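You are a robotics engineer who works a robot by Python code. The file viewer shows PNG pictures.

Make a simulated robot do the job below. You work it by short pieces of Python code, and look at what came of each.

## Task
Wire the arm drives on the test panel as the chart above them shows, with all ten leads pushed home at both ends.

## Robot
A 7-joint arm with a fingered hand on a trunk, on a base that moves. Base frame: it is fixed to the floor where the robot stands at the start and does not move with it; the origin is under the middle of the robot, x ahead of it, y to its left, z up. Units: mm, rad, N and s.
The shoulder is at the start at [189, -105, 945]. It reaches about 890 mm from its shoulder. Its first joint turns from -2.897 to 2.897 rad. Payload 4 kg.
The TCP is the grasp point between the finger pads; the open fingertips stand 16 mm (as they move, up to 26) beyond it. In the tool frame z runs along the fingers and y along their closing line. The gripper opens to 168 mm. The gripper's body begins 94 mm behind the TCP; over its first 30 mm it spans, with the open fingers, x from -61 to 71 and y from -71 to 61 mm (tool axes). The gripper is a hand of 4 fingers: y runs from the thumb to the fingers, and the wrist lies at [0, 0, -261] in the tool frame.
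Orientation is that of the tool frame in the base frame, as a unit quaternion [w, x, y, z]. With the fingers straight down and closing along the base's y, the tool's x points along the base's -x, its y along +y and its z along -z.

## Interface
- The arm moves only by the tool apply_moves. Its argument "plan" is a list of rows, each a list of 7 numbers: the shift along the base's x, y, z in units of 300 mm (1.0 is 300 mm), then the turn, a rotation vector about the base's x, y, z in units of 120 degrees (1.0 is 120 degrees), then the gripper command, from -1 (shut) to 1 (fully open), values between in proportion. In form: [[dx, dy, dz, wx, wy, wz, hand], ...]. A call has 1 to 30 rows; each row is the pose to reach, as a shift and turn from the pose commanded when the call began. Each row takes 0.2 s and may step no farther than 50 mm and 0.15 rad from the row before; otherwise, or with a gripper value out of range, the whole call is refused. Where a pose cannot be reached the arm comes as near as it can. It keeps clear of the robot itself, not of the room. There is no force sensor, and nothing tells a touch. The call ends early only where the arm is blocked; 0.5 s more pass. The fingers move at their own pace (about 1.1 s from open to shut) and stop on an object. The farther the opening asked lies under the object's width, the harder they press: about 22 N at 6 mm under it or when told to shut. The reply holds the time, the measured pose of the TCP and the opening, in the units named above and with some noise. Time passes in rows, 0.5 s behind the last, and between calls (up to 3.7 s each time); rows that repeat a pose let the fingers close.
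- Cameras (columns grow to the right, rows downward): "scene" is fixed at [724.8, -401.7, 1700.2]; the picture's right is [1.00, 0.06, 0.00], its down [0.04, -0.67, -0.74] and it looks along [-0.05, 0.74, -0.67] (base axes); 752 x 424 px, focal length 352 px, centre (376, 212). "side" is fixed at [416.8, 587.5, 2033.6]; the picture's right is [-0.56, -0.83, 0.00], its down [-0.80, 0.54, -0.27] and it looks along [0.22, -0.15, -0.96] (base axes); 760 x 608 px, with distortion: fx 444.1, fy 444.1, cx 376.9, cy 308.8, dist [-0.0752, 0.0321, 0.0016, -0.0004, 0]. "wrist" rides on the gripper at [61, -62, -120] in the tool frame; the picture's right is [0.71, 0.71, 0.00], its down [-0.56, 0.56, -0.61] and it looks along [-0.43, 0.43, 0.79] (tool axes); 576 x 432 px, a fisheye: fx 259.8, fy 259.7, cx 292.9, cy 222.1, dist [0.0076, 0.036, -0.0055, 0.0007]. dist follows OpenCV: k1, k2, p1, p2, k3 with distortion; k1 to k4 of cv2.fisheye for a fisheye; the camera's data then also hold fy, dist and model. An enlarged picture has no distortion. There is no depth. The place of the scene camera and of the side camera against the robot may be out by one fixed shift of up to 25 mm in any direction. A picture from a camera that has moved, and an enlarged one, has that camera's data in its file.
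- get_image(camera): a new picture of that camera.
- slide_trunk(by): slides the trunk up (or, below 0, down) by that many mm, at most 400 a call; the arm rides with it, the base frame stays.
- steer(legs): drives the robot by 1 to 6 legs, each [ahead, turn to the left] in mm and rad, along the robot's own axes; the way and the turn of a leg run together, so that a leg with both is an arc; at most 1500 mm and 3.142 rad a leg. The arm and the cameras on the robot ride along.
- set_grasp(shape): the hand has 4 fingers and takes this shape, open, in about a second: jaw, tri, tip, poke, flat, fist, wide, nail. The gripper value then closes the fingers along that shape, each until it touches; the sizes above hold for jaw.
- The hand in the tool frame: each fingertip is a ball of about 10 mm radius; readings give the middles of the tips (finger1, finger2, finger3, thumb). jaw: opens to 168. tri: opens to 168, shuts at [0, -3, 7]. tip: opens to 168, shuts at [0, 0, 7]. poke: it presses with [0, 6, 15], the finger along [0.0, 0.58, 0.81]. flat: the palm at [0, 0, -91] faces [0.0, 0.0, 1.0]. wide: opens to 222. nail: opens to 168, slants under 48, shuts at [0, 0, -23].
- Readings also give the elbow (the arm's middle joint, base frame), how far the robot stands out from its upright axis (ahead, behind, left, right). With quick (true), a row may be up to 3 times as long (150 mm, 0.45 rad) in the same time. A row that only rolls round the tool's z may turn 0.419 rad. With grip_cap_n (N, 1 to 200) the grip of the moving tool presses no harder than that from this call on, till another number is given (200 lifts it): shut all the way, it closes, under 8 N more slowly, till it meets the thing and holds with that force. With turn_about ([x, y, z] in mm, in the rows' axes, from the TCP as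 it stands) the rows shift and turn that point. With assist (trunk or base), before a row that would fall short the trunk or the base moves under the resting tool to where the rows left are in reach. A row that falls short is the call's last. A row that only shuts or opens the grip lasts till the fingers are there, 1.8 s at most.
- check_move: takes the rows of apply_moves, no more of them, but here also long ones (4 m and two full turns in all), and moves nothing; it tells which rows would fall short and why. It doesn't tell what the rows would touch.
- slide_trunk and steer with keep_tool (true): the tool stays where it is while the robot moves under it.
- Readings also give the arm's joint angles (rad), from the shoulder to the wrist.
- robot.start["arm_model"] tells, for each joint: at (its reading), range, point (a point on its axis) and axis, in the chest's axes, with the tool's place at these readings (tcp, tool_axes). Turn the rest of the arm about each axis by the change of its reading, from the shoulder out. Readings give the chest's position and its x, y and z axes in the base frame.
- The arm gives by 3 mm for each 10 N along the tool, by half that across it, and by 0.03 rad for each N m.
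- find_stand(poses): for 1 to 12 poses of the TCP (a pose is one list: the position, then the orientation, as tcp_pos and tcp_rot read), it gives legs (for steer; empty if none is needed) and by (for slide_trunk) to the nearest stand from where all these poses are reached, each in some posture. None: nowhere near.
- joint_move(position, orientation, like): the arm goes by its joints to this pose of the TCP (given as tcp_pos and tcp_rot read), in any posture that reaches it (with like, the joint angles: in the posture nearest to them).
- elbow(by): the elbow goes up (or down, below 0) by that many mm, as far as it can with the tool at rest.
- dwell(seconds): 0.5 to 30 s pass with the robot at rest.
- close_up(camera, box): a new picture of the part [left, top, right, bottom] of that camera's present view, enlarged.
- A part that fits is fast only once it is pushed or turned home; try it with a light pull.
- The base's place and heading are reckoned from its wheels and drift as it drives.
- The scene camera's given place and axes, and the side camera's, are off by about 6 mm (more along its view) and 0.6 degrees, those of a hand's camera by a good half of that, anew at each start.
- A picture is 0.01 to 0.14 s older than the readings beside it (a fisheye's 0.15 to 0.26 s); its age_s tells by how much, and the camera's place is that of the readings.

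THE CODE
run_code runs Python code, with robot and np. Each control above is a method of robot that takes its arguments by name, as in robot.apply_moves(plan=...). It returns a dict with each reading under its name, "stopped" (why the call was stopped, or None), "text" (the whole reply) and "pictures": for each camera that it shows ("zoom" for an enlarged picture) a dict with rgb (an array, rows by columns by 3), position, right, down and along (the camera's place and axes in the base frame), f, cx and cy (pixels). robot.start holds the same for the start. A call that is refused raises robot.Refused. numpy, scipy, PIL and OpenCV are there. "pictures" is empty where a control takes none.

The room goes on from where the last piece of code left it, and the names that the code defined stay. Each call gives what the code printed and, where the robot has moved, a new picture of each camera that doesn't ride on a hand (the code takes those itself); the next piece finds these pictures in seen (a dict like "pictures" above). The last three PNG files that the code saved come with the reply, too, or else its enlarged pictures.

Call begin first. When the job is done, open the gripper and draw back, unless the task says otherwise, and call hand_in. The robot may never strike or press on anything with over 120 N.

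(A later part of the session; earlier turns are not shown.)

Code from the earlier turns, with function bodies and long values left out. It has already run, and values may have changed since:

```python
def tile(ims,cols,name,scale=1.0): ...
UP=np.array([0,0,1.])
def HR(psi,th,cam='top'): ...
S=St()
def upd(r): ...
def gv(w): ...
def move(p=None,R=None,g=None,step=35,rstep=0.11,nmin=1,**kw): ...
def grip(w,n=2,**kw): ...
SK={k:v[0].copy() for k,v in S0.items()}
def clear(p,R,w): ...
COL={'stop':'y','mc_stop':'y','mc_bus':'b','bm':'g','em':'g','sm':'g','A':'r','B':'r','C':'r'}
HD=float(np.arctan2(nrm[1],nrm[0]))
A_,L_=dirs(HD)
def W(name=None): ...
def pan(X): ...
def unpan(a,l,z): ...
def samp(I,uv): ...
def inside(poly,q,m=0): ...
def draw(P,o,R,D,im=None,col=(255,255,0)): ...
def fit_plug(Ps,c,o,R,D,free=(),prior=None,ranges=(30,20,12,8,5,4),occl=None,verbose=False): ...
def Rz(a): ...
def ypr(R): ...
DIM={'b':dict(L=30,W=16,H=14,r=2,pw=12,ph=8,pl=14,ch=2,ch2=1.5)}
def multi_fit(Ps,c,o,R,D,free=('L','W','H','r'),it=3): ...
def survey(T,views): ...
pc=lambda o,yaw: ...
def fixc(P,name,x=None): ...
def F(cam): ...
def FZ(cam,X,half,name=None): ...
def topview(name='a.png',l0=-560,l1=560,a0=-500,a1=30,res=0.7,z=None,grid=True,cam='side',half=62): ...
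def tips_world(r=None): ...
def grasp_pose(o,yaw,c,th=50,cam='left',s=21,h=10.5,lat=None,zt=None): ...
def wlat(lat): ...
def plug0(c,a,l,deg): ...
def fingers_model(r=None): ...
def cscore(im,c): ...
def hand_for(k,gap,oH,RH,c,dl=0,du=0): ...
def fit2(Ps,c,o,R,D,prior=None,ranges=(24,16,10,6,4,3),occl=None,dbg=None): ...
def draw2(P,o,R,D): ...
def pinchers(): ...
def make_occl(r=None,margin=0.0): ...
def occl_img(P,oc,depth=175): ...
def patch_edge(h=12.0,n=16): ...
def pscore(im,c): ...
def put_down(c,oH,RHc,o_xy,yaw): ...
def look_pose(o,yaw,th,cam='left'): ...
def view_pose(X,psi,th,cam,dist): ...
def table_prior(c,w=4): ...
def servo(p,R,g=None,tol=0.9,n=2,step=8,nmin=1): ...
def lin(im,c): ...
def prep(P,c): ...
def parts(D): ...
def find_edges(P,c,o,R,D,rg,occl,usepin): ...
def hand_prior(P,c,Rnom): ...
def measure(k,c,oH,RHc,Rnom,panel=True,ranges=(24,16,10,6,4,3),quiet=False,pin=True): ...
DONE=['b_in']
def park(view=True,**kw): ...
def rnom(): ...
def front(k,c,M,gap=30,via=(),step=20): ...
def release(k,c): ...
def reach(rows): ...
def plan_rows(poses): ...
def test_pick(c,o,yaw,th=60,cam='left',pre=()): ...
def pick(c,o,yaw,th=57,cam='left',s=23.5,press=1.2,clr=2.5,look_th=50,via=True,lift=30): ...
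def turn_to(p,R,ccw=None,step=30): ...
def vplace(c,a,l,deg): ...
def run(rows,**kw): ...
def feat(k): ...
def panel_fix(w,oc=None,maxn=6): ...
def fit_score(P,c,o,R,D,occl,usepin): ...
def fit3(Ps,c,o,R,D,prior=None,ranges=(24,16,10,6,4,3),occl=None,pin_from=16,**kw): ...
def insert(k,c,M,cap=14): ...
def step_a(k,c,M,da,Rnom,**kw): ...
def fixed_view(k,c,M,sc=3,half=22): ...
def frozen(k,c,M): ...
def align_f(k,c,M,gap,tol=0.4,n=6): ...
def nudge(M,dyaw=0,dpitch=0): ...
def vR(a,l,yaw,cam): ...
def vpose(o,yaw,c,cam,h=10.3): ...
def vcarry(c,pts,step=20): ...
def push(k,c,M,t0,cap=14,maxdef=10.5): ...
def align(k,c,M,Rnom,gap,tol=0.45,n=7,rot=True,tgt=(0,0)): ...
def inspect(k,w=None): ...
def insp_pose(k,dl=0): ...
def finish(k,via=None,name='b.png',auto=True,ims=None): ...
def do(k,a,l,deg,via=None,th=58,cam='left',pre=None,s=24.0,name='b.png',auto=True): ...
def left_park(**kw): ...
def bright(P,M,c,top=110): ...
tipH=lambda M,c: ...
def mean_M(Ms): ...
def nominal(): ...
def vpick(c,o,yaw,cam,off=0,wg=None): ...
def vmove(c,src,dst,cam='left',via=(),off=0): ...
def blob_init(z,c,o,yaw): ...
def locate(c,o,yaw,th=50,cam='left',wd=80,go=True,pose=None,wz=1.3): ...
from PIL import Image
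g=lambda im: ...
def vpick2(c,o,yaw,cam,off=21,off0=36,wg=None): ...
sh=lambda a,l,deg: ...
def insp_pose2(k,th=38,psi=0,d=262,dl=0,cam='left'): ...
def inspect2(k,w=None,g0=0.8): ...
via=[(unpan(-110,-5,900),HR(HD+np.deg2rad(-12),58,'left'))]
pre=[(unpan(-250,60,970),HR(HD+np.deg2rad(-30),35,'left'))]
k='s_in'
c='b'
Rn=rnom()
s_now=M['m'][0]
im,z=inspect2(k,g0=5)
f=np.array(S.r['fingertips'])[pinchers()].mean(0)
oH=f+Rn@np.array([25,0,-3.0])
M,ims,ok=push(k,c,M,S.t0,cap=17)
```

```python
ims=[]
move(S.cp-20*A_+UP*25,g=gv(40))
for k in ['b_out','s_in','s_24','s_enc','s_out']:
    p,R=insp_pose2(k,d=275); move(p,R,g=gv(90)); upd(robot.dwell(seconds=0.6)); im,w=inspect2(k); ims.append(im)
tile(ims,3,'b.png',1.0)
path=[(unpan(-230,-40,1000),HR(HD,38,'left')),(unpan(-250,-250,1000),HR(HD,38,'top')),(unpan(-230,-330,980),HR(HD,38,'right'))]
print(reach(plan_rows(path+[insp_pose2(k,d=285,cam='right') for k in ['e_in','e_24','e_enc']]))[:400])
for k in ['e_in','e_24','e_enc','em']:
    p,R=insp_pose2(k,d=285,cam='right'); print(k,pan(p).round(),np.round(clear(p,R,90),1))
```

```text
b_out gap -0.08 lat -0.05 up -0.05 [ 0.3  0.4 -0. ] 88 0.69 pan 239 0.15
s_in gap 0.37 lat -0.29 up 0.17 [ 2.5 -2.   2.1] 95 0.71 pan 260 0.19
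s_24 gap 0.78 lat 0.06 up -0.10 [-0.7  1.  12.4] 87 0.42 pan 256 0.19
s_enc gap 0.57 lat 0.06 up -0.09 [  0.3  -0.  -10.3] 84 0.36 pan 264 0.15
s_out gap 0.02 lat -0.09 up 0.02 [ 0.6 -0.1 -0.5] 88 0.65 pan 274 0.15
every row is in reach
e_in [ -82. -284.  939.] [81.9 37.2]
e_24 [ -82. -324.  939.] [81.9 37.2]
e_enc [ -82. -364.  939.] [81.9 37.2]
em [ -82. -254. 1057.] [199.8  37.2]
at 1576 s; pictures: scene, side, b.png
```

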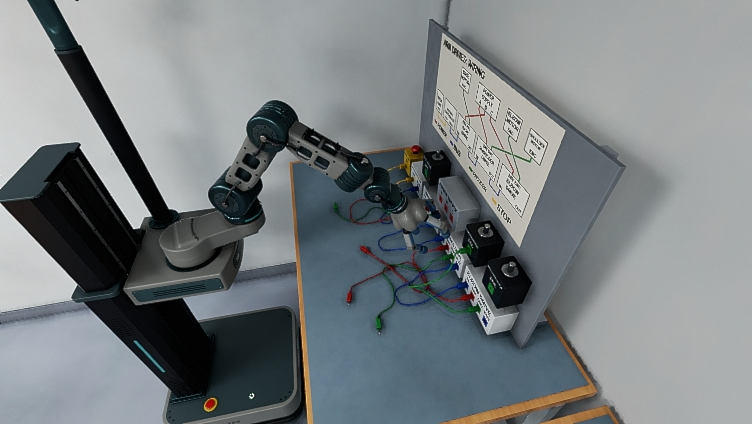

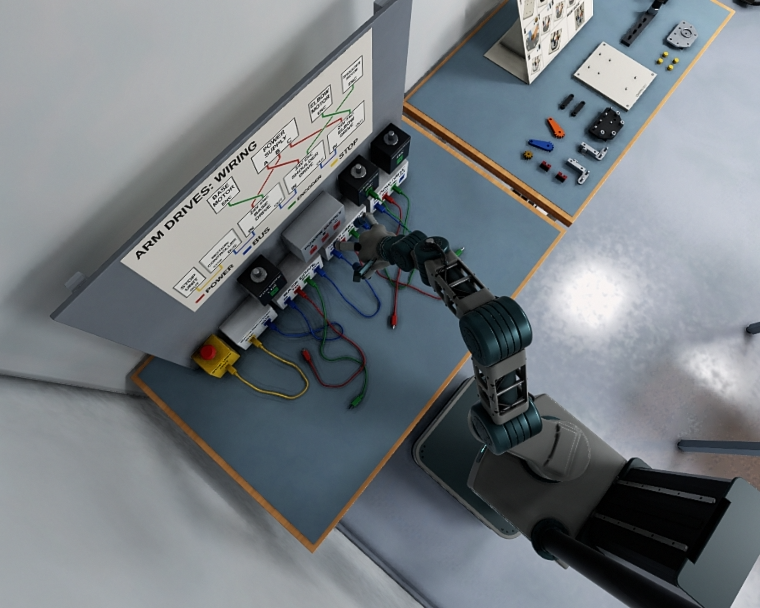

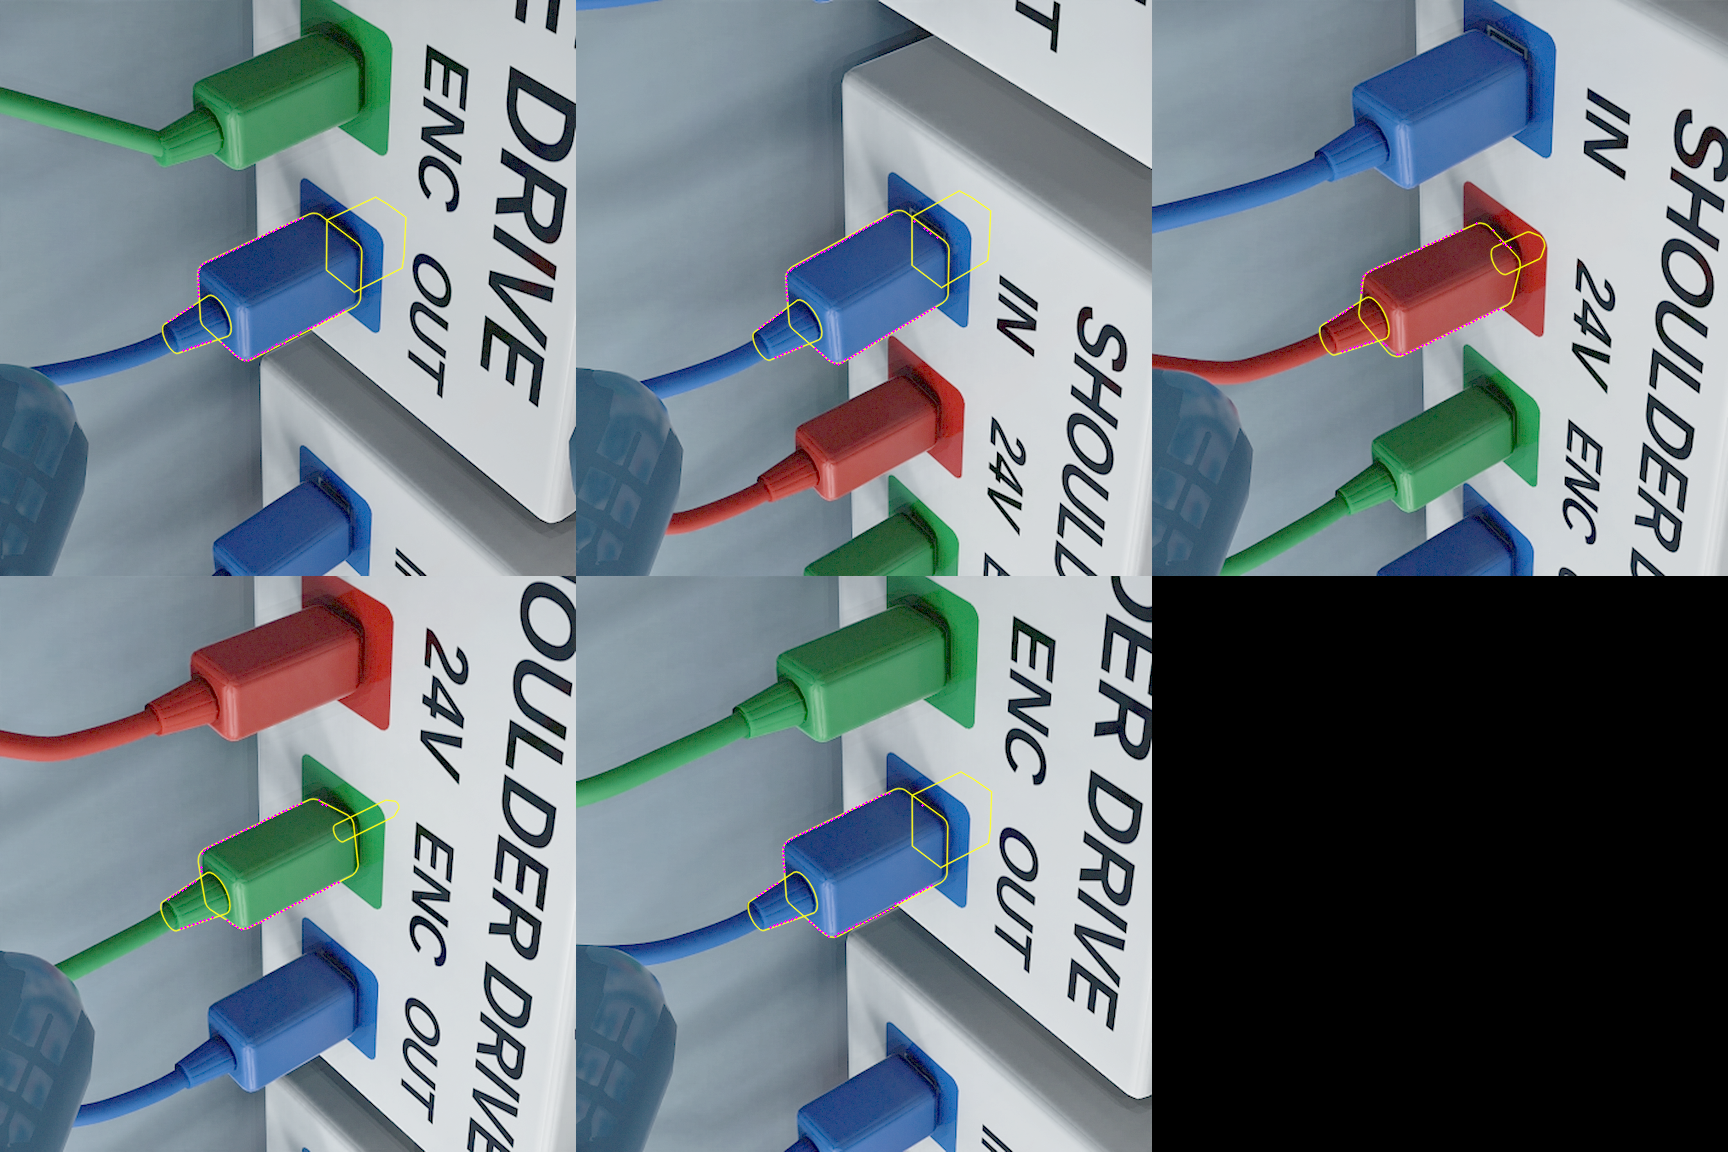

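```python
k='s_in'; c='b'; Rn=rnom(); S.th=58; S.cam='left'
oH=np.array([-10.3,-10.3,6.3])+Rn@np.array([24.5,0,-3.0])
p,R=hand_for(k,0.5,oH,Rn,c); p=p-(2.6*A_+3.0*L_+0.5*UP)
move(p-45*A_+55*UP,R,g=gv(wlat(20)),step=20); move(p-8*A_+14*UP,R,step=12); move(p,R,step=5); upd(robot.dwell(seconds=0.6))
w=W(); im,z=inspect2(k,w); x,info,sd,rms,tr=panel_fix(w,make_occl(margin=2.5)); sk=tr(SK[k],x); pt,Rt=w['tool']
mid=pt+Rt@np.array(S.r['fingertips'])[pinchers()].mean(0); d=mid-sk; print('mid rel',np.round([d@A_,d@L_,d[2]],1),S.r['fingertips'])
tile([im,g(w['rgb'])],2,'b.png',1.0)
```

```text
s_in gap 0.68 lat -0.23 up 0.15 [ 2.  -2.3  1.1] 106 0.45 pan 218 0.12
mid rel [-41.4  -0.7  -1.5] [[27.5, -0.4, 7.1], [0.1, 27.7, 6.2], [-28.6, 0.2, 5.7], [0.1, -28.7, 7.2]]
at 1581 s; pictures: scene, side, b.png
```

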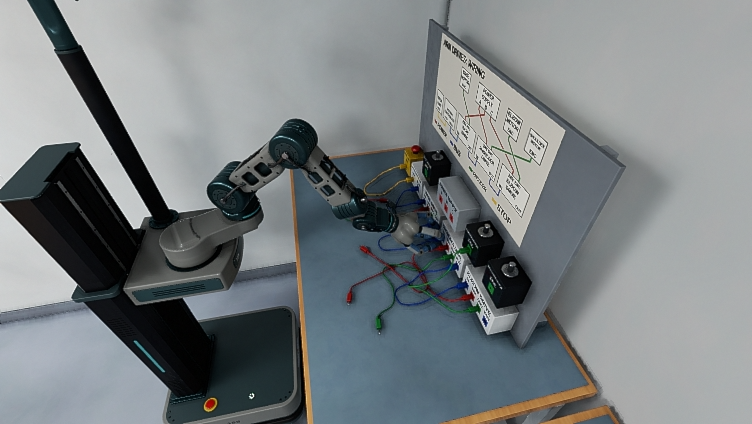

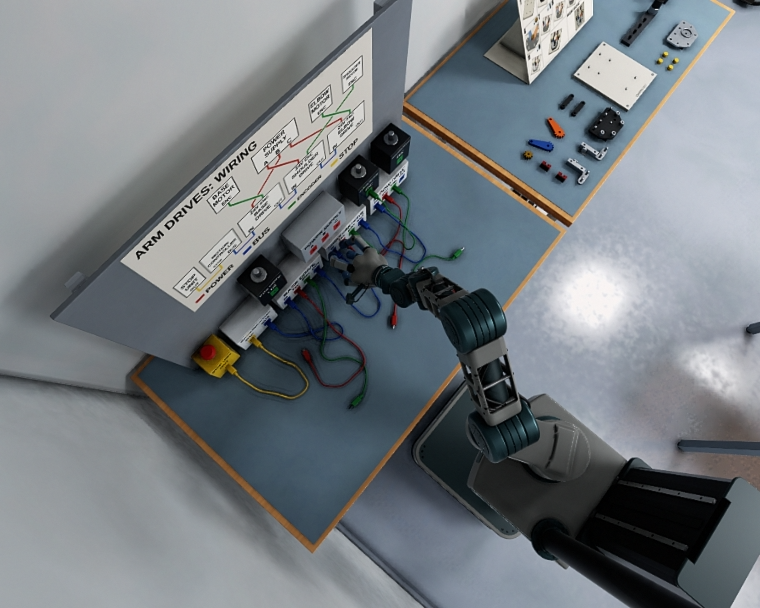

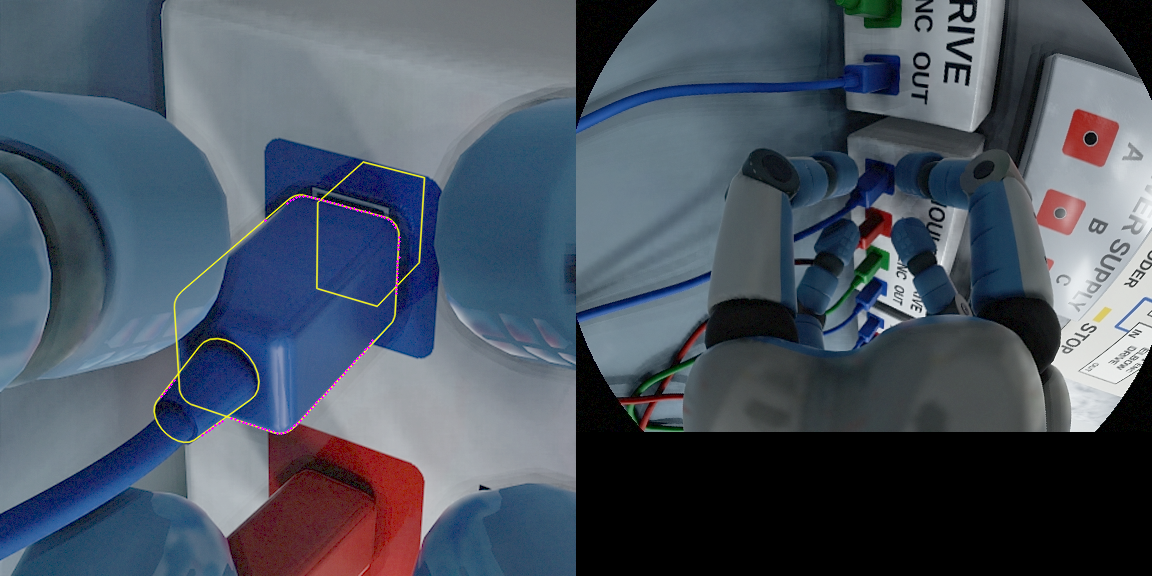

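```python
move(S.cp+13*A_+1.0*L_,step=4); grip(17,6,grip_cap_n=14); upd(robot.dwell(seconds=0.5))
f=np.array(S.r['fingertips'])[pinchers()].mean(0); oH=f+Rn@np.array([25,0,-3.0])
M=measure(k,c,oH,Rn,Rn,pin=False); S.t0=M['true'][0]
move(S.cp+1.5*UP+0.7*L_); 
for da in (3,3,2): M=step_a(k,c,M,da,Rn); print(M['ypr'].round(1))
ims=[g(M['im'])]
M=step_a(k,c,M,-(S.t0-M['true'][0]),Rn); print(M['ypr'].round(1))
grip(wlat(20),5); move(S.cp-6*A_+12*UP,step=5); upd(robot.dwell(seconds=0.5)); im,z=inspect2(k); ims.append(im)
move(S.cp-45*A_+50*UP,step=12)
p,R=insp_pose2(k,d=275); move(p,R,g=gv(90)); upd(robot.dwell(seconds=0.6)); im,w=inspect2(k); ims.append(im)
tile(ims,3,'b.png',1.0)
```

```text
tip [12.3   0.17 -0.46] gap 1.2 ypr [-0.2 -4.3  0.1] pinch [-24.8   0.2   0.2] n53/0 r0.42 t-c [1.8 3.1 0.1] fcl 6.3 op 18.1 | pan n215 sd0.11 rms0.42
[gap 1.5 df 0.9 s -21.8 fc 3] [-1.1 -4.9 -0.2]
[gap 1.2 df 1.9 s -20.8 fc 2] [-0.6 -4.5  0.1]
[gap 1.3 df 2.8 s -20.1 fc 4] [-0.6 -4.9 -0.3]
[gap 1.0 df 0.5 s -20.3 fc 3] [-0.3 -4.6 -0.4]
s_in gap 0.01 lat 0.02 up -0.11 [ 0.6 -2.   0.4] 64 0.47 pan 241 0.1
s_in gap -0.36 lat -0.13 up 0.01 [ 1.6 -0.9  1.1] 87 0.67 pan 259 0.2
at 1597 s; pictures: scene, side, b.png
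```

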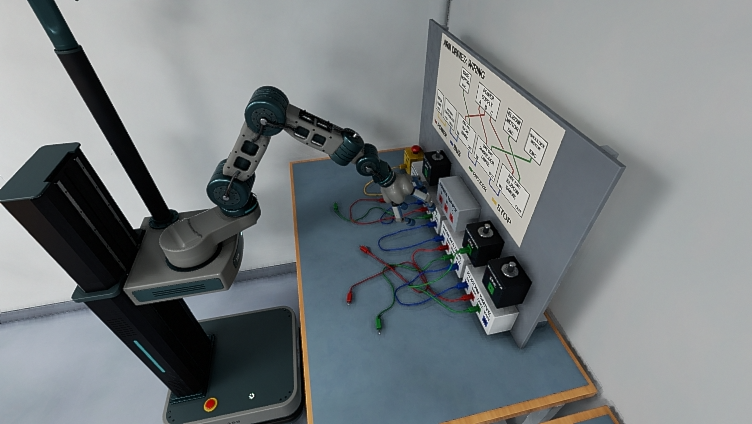

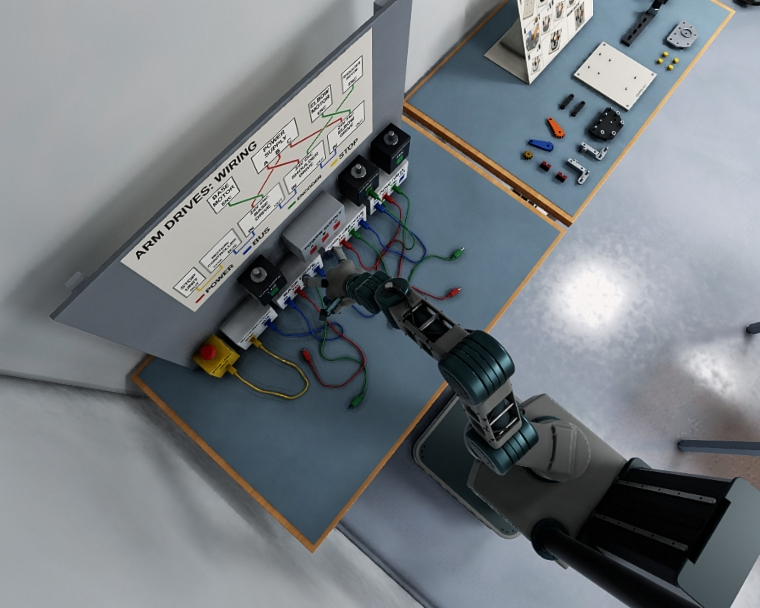

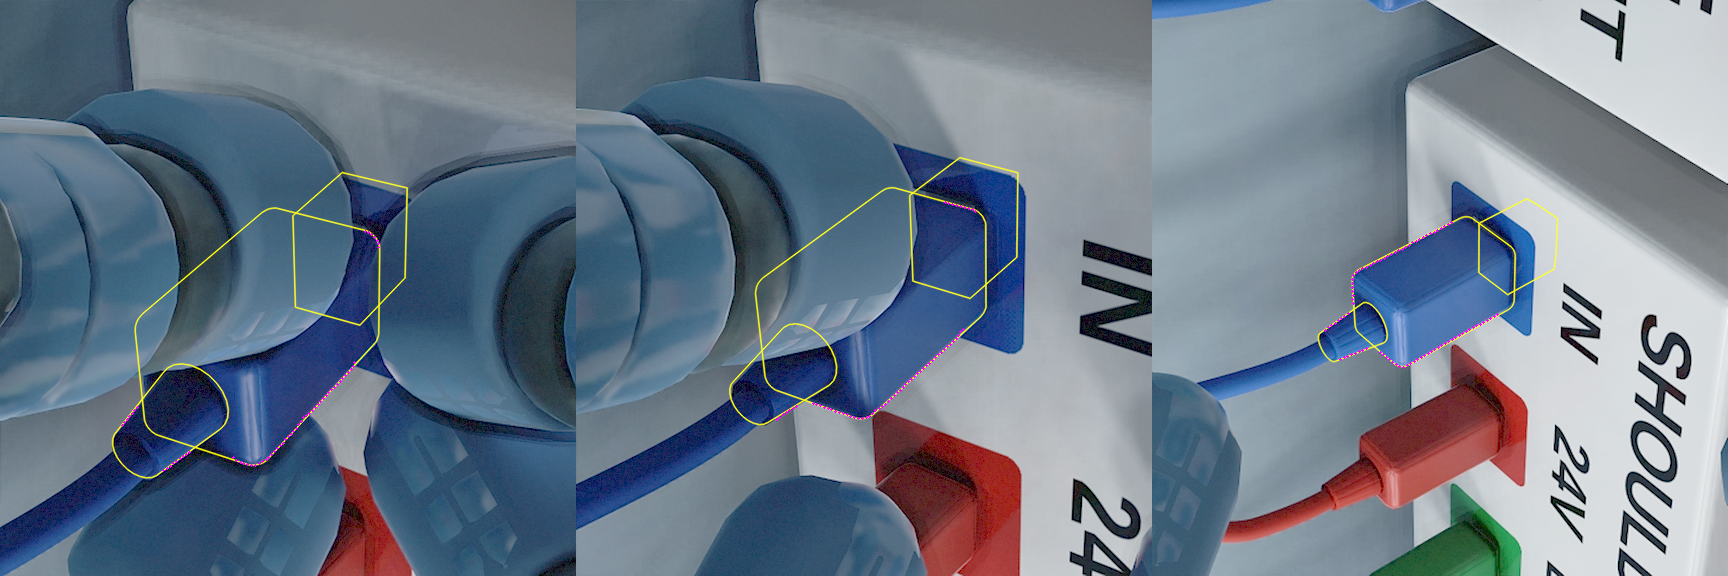

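```python
ims=[]
path=[(unpan(-230,0,1000),HR(HD,38,'left')),(unpan(-250,-250,1000),HR(HD,38,'top')),(unpan(-230,-330,980),HR(HD,38,'right'))]
seq=[insp_pose2(k,d=285,cam='right') for k in ['e_enc','e_24','e_in','em']]
t=reach(plan_rows(path+seq)); print(t[:300])
if 'every row' in t:
    for v in path: move(*v,g=gv(90))
    for k,v in zip(['e_enc','e_24','e_in','em'],seq):
        move(*v,g=gv(90)); upd(robot.dwell(seconds=0.6)); im,w=inspect2(k); ims.append(im)
    tile(ims,2,'b.png',1.0)
    move(unpan(-250,-300,1050),g=gv(40)); move(unpan(-300,-250,1030),HR(HD,38,'top')); move(unpan(-320,-100,1030),HR(HD,30,'left'))
    left_park(l0=-400,l1=350,res=0.5)
```

```text
would fall short: row 7, 8 (row 7: joint 7 at its end (1 is at the shoulder); short by 16.0 mm and 0.297 rad; another posture of the arm reaches the last pose; with assist the robot looks for a place from which the rows are in reach)
at 1597 s; pictures: scene, side
```

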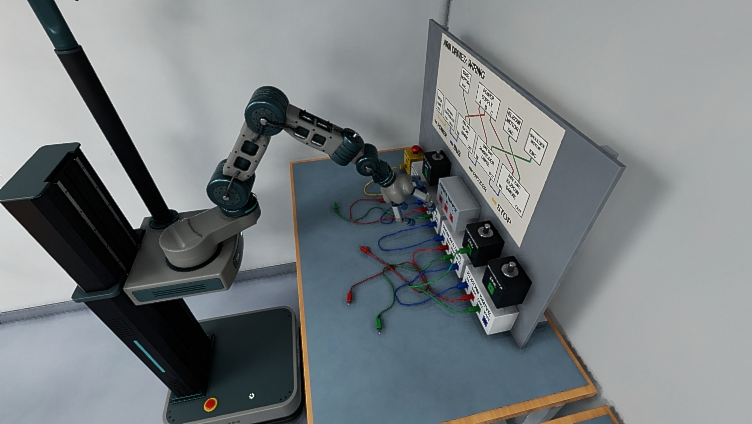

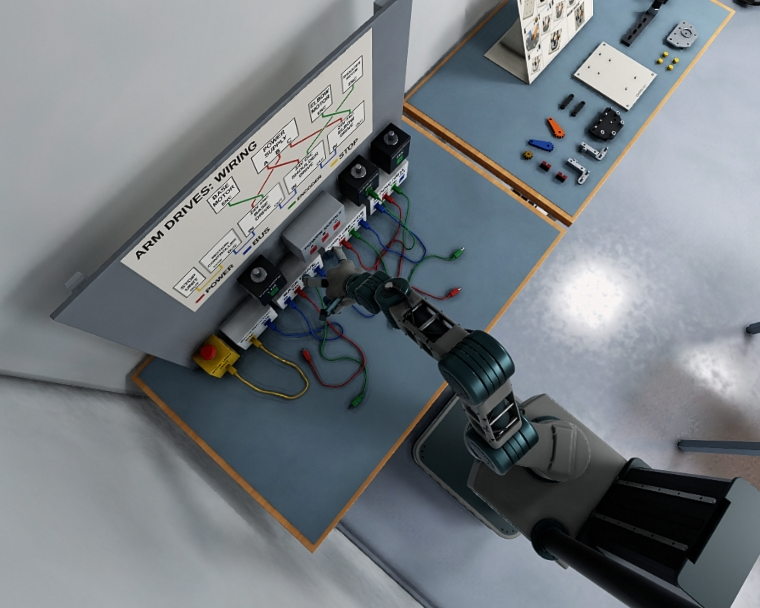

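```python
ims=[]; ks=['em','e_in','e_24','e_enc']
seq=[insp_pose2('em',d=290)]+[insp_pose2(k,d=385) for k in ks[1:]]
for (p,R) in seq: print(pan(p).round(),np.round(clear(p,R,90),1))
t=reach(plan_rows(seq)); print(t[:300])
if 'every row' in t:
    for k,v in zip(ks,seq):
        move(*v,g=gv(90)); upd(robot.dwell(seconds=0.6)); im,w=inspect2(k); ims.append(im)
    tile(ims,2,'b.png',1.0)
    left_park(l0=-400,l1=350,res=0.5)
```

```text
[ -77.  -73. 1066.] [208.8  32. ]
[-123.  -45. 1008.] [150.1  78. ]
[-123.  -85. 1008.] [150.1  78. ]
[-123. -125. 1008.] [150.1  78. ]
every row is in reach
em gap 0.01 lat 0.19 up -0.21 [-0.6  0.9  9.2] 77 0.43 pan 157 0.34
e_in gap -0.06 lat -0.04 up -0.01 [ 0.3 -0.1  0.3] 62 0.65 pan 263 0.29
e_24 gap 0.95 lat 0.04 up -0.05 [-0.2  0.4 -5.6] 46 0.44 pan 309 0.25
e_enc gap 0.23 lat 0.03 up -0.03 [ 0.1 -0.1 -3.8] 58 0.32 pan 279 0.25
at 1609 s; pictures: scene, side, b.png, a.png
```

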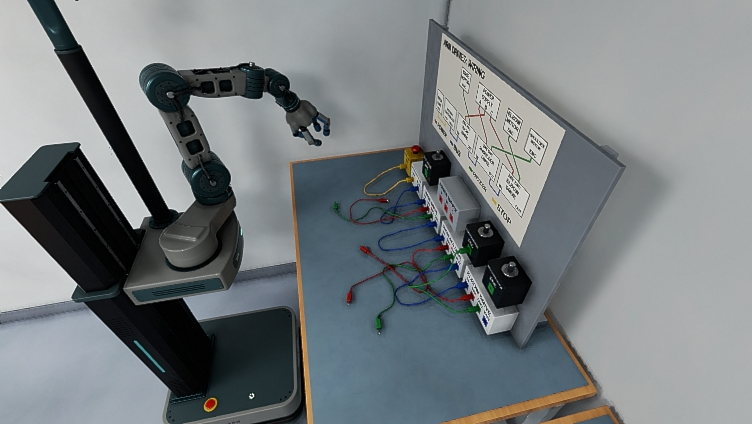

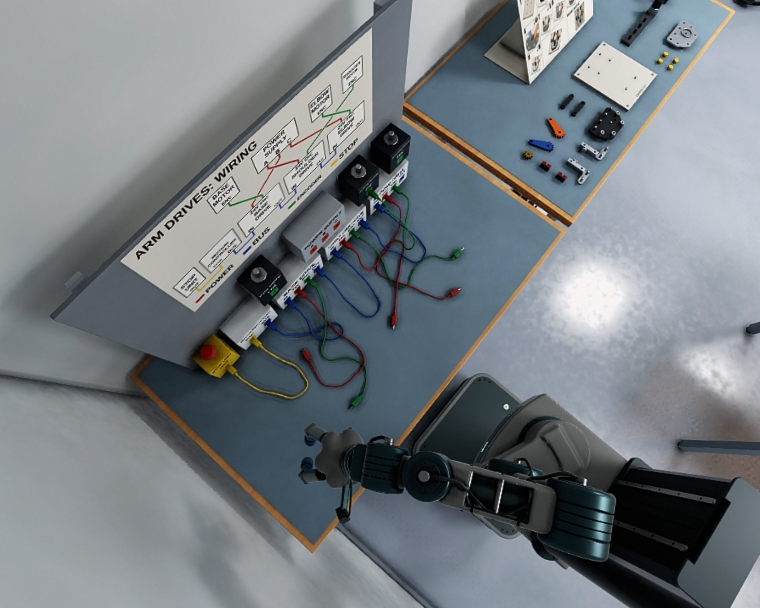

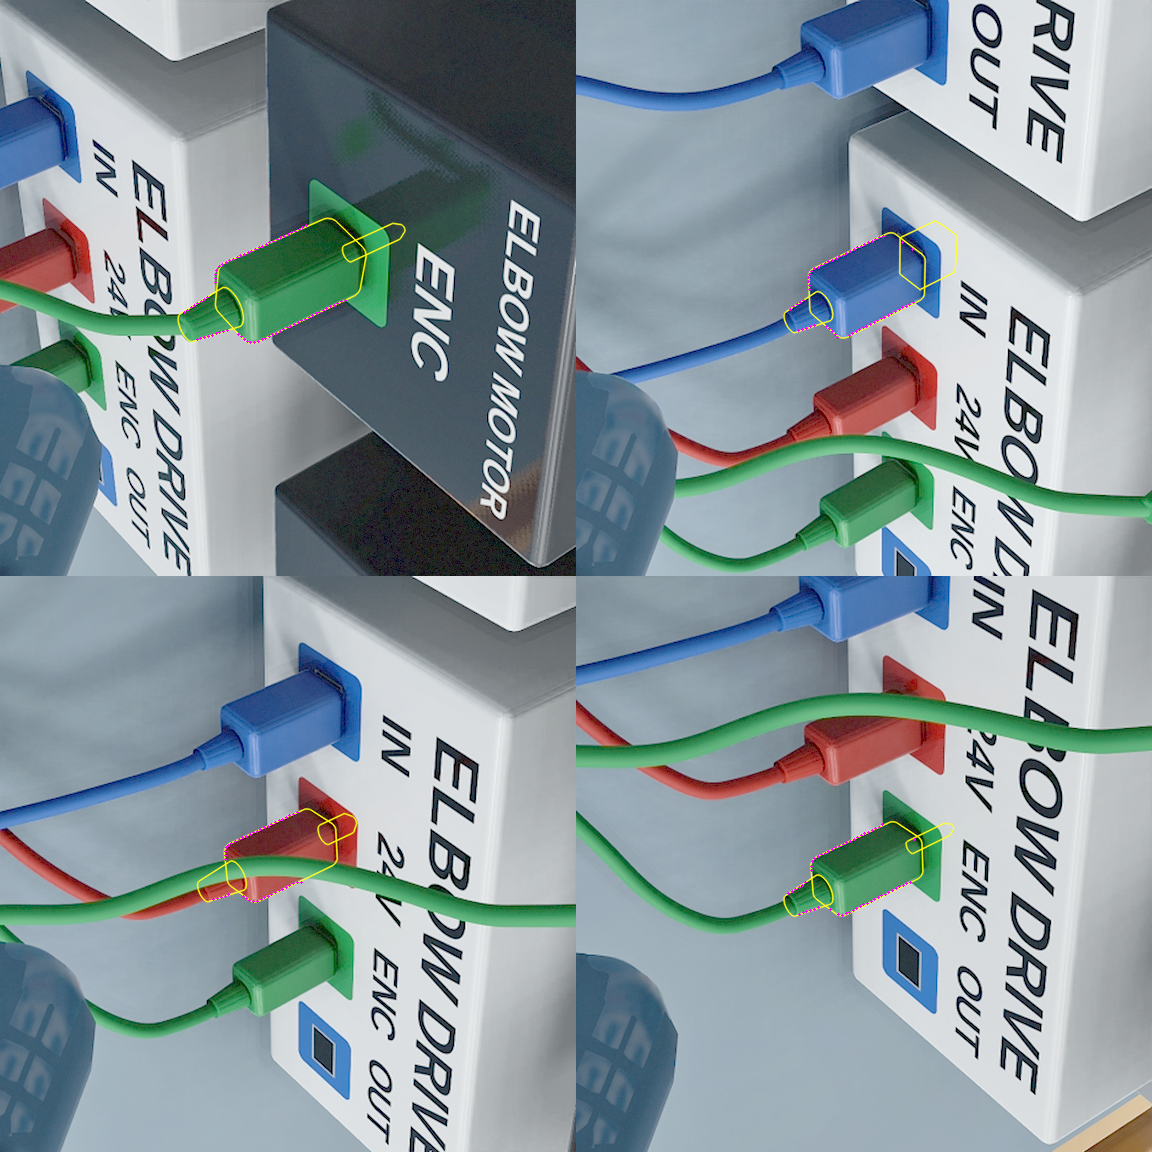

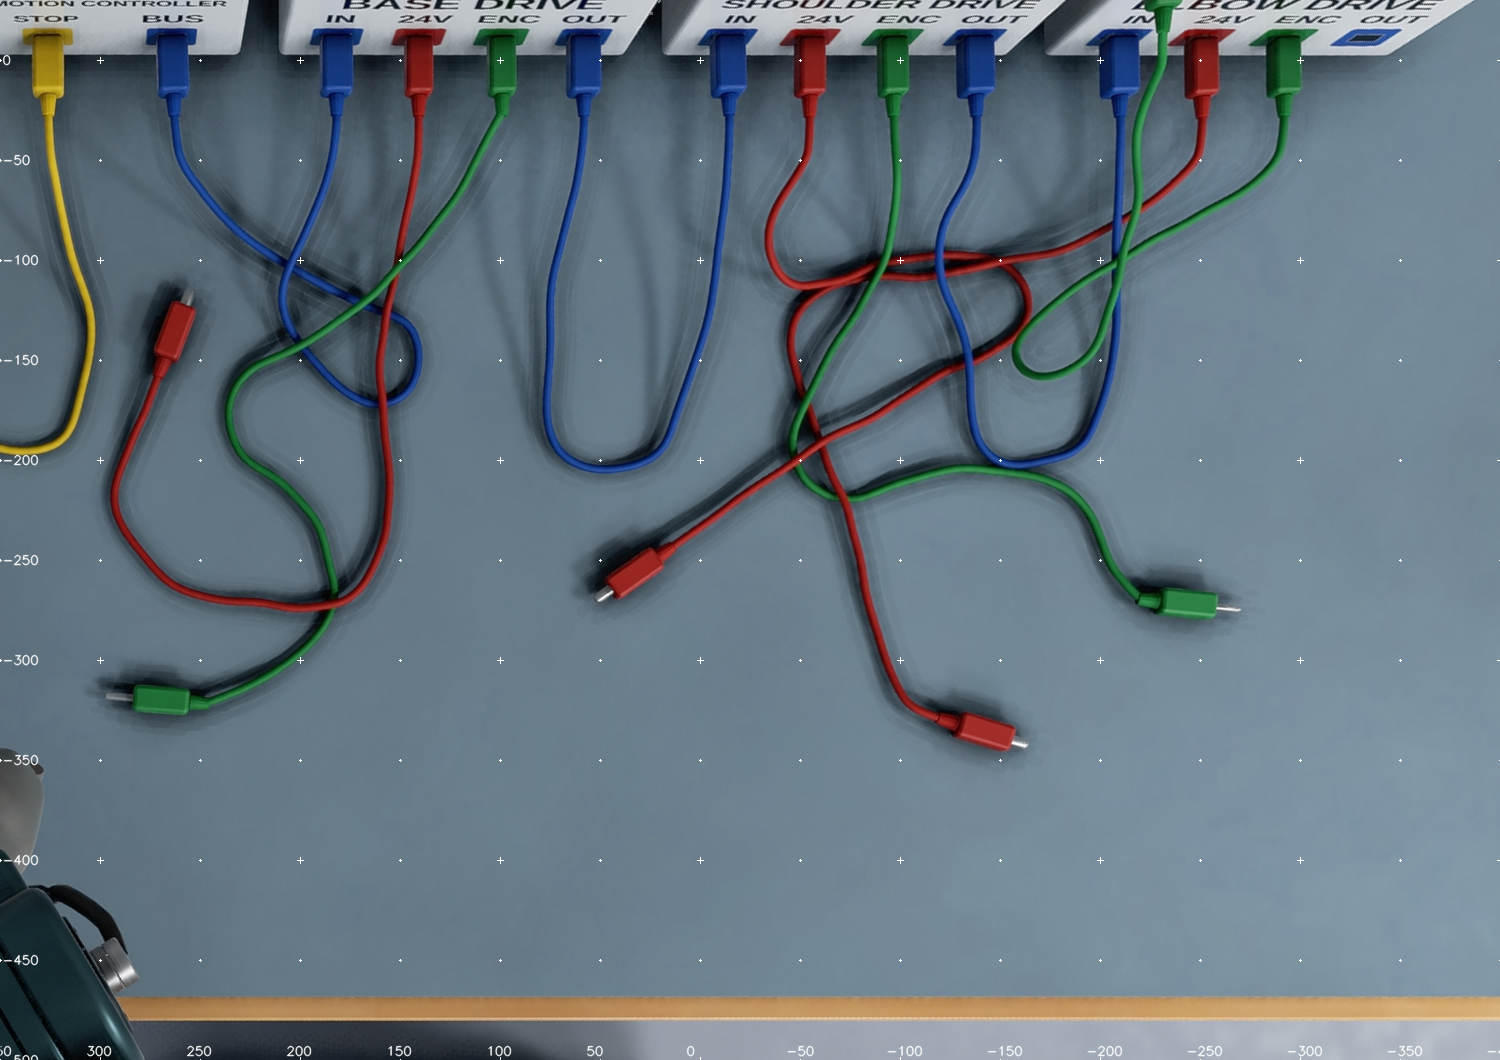

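```python
via=[(unpan(-185,235,930),HR(HD+np.deg2rad(-25),57,'left')),(unpan(-250,130,1000),HR(HD+np.deg2rad(-25),57,'left')),(unpan(-230,10,1020),HR(HD+np.deg2rad(-15),57,'left')),(unpan(-120,10,1010),HR(HD,57,'left'))]
pre=[(unpan(-240,290,970),HR(HD+np.deg2rad(-12),35,'left'))]
o,yaw=plug0('r',-136,262,-18); lp,lR=look_pose(o,yaw,50,'left'); p,R=grasp_pose(o,yaw,'r',th=57,cam='left')
t=reach(plan_rows(pre+[(lp,lR),(p,R)]+via)); print(t[:300])
if 'every row' in t:
    ok=do('B',-136,262,-18,via=via,pre=pre,s=26,th=57); print(ok,DONE)
```

```text
every row is in reach
every row is in reach [ -2.5 107.4] [ 31.1 125.5]
located [-121.   257.2  824.3] moved [ 1.7  0.  -0.2] [-20.6   0.3  -0.1] 138 16 0.45
located [-121.6  256.   824.5] moved [-0.3 -1.3 -0. ] [-21.9  -0.1   0. ] 64 11 0.26
  corr [-1.2 -5.4  0.1]
located [-122.2  256.7  824.6] moved [-0.7  0.5  0.2] [-21.3   0.3  -0. ] 86 10 0.23
  corr [-1.4  0.1  0.7]
  down [12.5 11.7] [0.2 1.4 2.2]
  held: pinch [-23.4   0.1   3.2] ypr in hand [ 0.5 -0.5  2.2] 74 12 0.44 19.5 [[15.1, -0.4, 5.4], [-0.5, 14.6, 4.8], [-20.3, 0.7, 6.8], [0.0, -18.8, 6.5]]
tip [-16.41   2.58   1.2 ] gap 25.9 ypr [0.3 0.7 0.2] pinch [-22.7   0.    3.3] n60/11 r0.33 t-c [2.5 2.3 1.5] fcl 29.0 op 19.0 | pan n232 sd0.24 rms0.38
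aligned [-8.3 -0.6 -0.7] ypr [-0.3  0.2  0.4] pinch [-23.1   0.    3.2] 55 11 0.37 it 1
aligned [-3.4  0.  -0. ] ypr [-0.8  0.4  0.4] pinch [-23.5   0.    3.3] 54 10 0.36 it 1
[gap 7.4 df -0.3 s -25.7 fc 13] [gap 5.2 df 0.3 s -26.0 fc 16] [gap 5.6 df 1.9 s -24.1 fc 14] [gap 5.5 df 3.4 s -23.4 fc 12] [gap 2.8 df 3.7 s -22.9 fc 8] [gap 1.3 df 5.0 s -22.7 fc 8] [gap 1.7 df 6.5 s -22.0 fc 7] [gap -0.9 df 7.8 s -24.4 fc 6] [gap -1.2 df 9.2 s -24.0 fc 6] [gap -1.3 df -0.7 s -25.1 fc 8] 
  pull 0.7 gap -1.2 -> -1.3
B True
True ['b_in', 'mc_bus', 'mc_stop', 'stop', 'e_24', 'e_in', 's_out', 'e_enc', 'em', 's_enc', 's_24', 'b_24', 'b_enc', 'b_out', 's_in', 'B']
at 1653 s; pictures: scene, side, b.png
```

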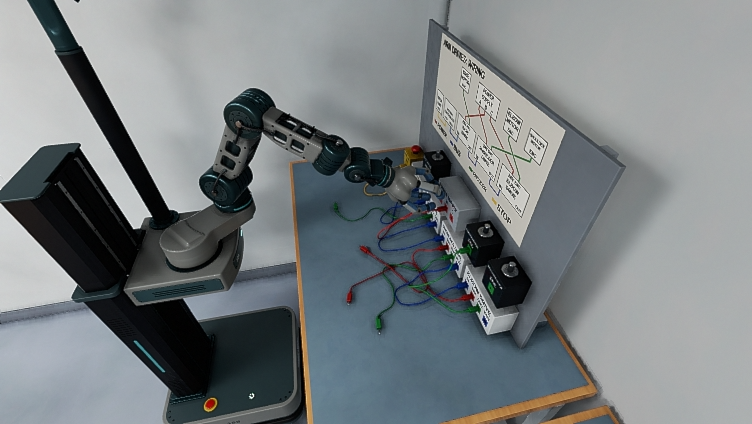

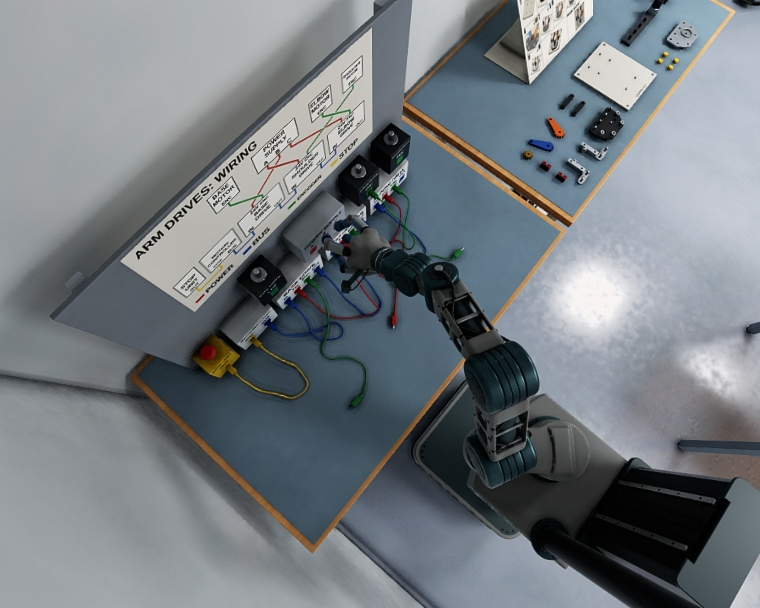

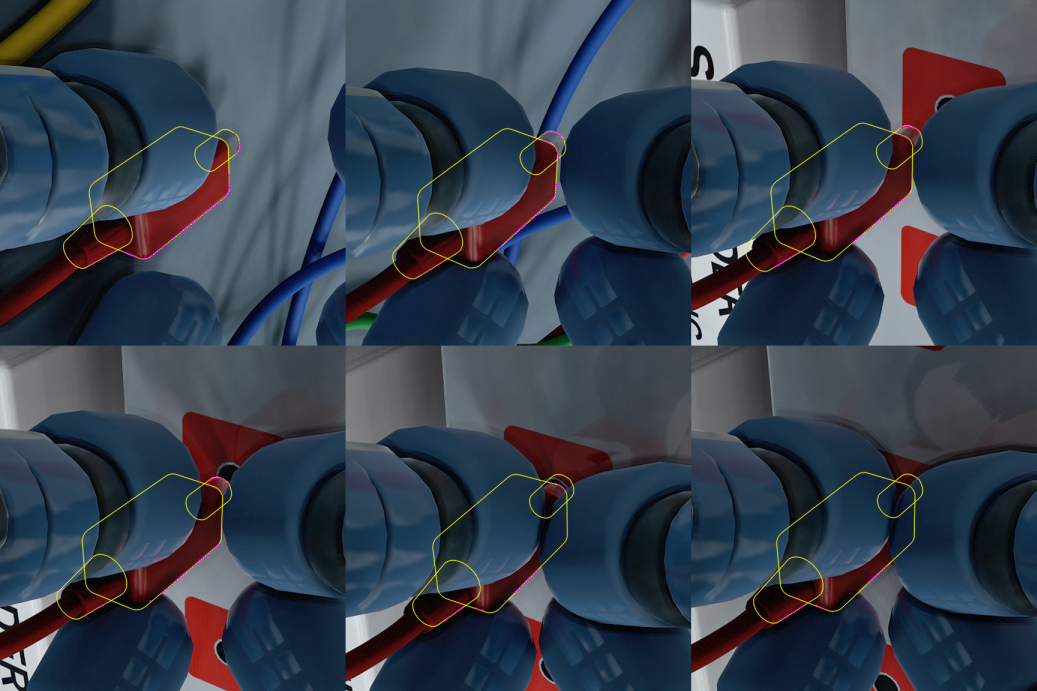

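```python
move(S.cp-20*A_+UP*25,g=gv(40))
p,R=insp_pose2('B',d=280); move(p,R,g=gv(90)); upd(robot.dwell(seconds=0.6)); im,w=inspect2('B'); Image.fromarray(im).save('b.png')
left_park(l0=-400,l1=350,res=0.5)
```

```text
B gap -0.02 lat -0.06 up 0.03 [ 0.4 -0.1  9.5] 82 0.29 pan 331 0.19
at 1660 s; pictures: scene, side, b.png, a.png
```

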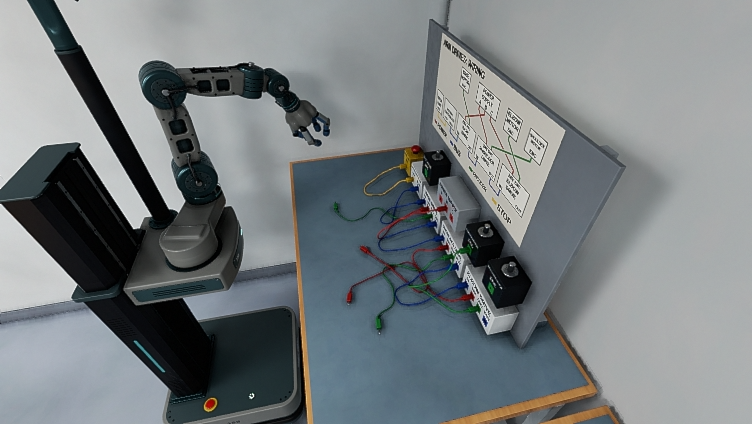

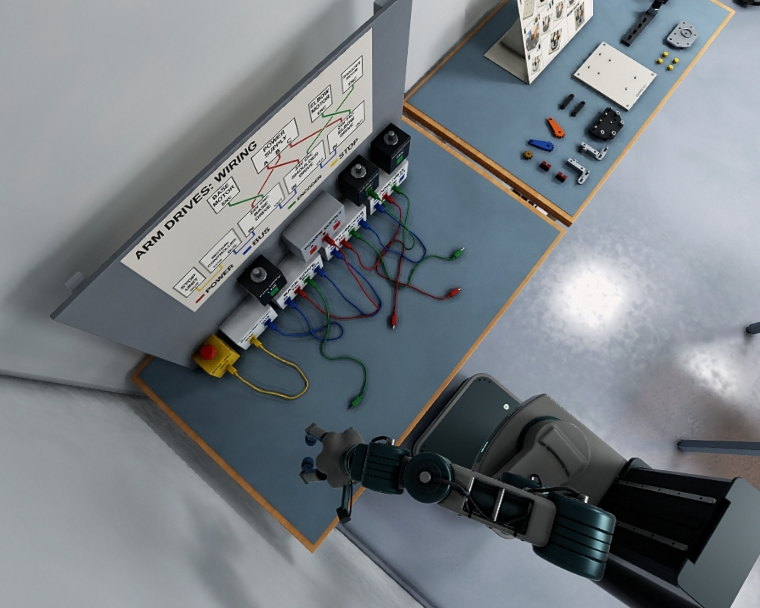

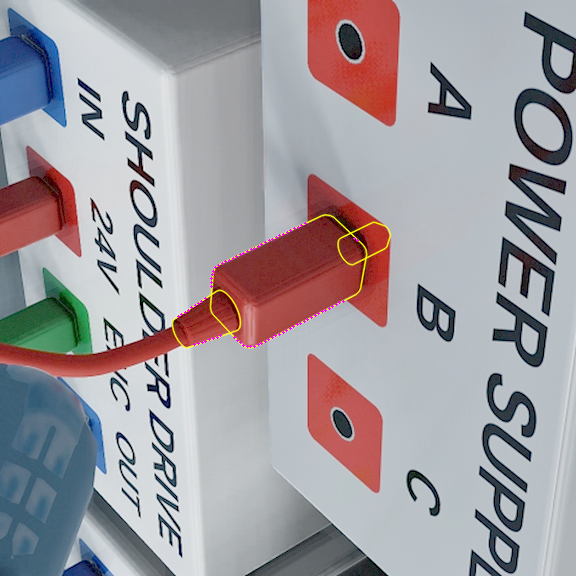

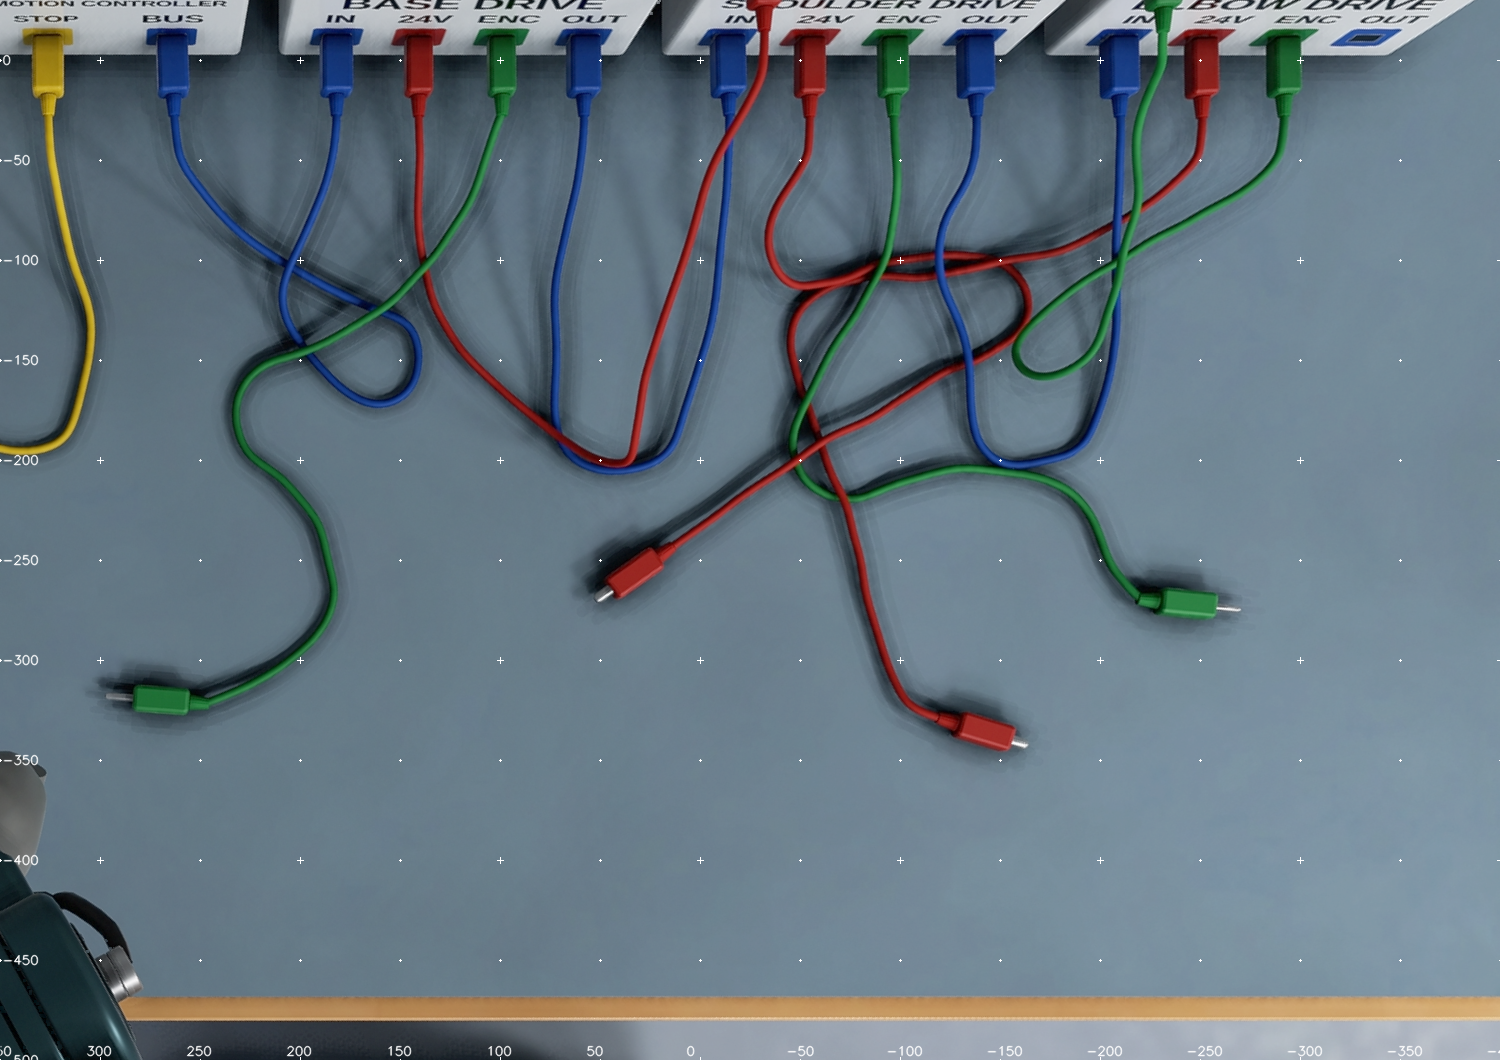

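```python
def repress(k,pushes=(3,3,2,1.5),s=25.5,insp_d=275,appr=None):
    c=COL[k]; S.th=58; S.cam='left'; Rn=rnom(); h=DIM[c]['W']/2+7.2; LO=DIM[c]['W']/2+12.5
    oH=np.array([-h/2**.5,-h/2**.5,6.3])+Rn@np.array([s,0,-2.0])
    p,R=hand_for(k,-DIM[c]['pl']+0.5,oH,Rn,c); p=p-(2.6*A_+2.6*L_+0.3*UP)
    for v in (appr or [(p-130*A_+70*UP,R)]): move(*v,g=gv(wlat(LO)),step=25,grip_cap_n=200)
    move(p-45*A_+30*UP,R,step=15); move(p-12*A_+3*UP,R,step=10); upd(robot.dwell(seconds=0.6))
    w=W(); im0,z=inspect2(k,w); x,info,sd,rms,tr=panel_fix(w,make_occl(margin=2.5)); sk=tr(SK[k],x); pt,Rt=w['tool']
    mid=pt+Rt@np.array([-h/2**.5,-h/2**.5,6.3]); d=mid-sk; d=np.array([d@A_,d@L_,d[2]]); e=np.array([-s-0.5,0,2.0])-d; print('corr',e.round(1))
    if np.abs(e-np.array([12,0,-3])).max()>5: raise RuntimeError('odd corr')
    move(S.cp+e[0]*A_+e[1]*L_+e[2]*UP,step=4); grip(16 if c!='b' else 17,6,grip_cap_n=14); upd(robot.dwell(seconds=0.5))
    f=np.array(S.r['fingertips'])[pinchers()].mean(0); oH=f+Rn@np.array([s,0,-2.0])
    M=measure(k,c,oH,Rn,Rn,pin=False,ranges=(16,10,6,4,3)); S.t0=M['true'][0]
    for da in pushes:
        M=step_a(k,c,M,da,Rn)
        if M['fclear']<1.5 or S.t0-M['true'][0]>8: break
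    im1=g(M['im']); move(S.cp-A_*max(0,(S.t0-M['true'][0])-1.5)); print()
    grip(wlat(LO),5); move(S.cp-6*A_+12*UP,step=5); move(S.cp-45*A_+40*UP,step=12)
    ims=[im0,im1]
    if insp_d:
        p,R=insp_pose2(k,d=insp_d); move(p,R,g=gv(90)); upd(robot.dwell(seconds=0.6)); im,w=inspect2(k); ims.append(im)
    return ims
ims=repress('b_24'); tile(ims,3,'b.png',1.0)
```

```text
b_24 gap 0.29 lat 0.07 up -0.11 [-0.3  1.   1.6] 77 0.25 pan 219 0.14
corr [11.6  0.1 -3.7]
tip [ 9.23 -0.37 -0.21] gap 0.3 ypr [-1.1 -2.  -0.2] pinch [-26.4   0.1   0.8] n48/0 r0.44 t-c [2.6 2.9 0.2] fcl 10.0 op 22.1 | pan n148 sd0.16 rms0.46
[gap 0.2 df 2.1 s -26.3 fc 10] [gap 0.2 df 4.4 s -25.7 fc 9] [gap 0.0 df 6.0 s -25.5 fc 8] [gap 0.0 df 7.1 s -25.2 fc 8] 
b_24 gap 0.24 lat -0.08 up 0.05 [ 0.3 -0.  10.8] 83 0.39 pan 206 0.21
at 1683 s; pictures: scene, side, b.png
```

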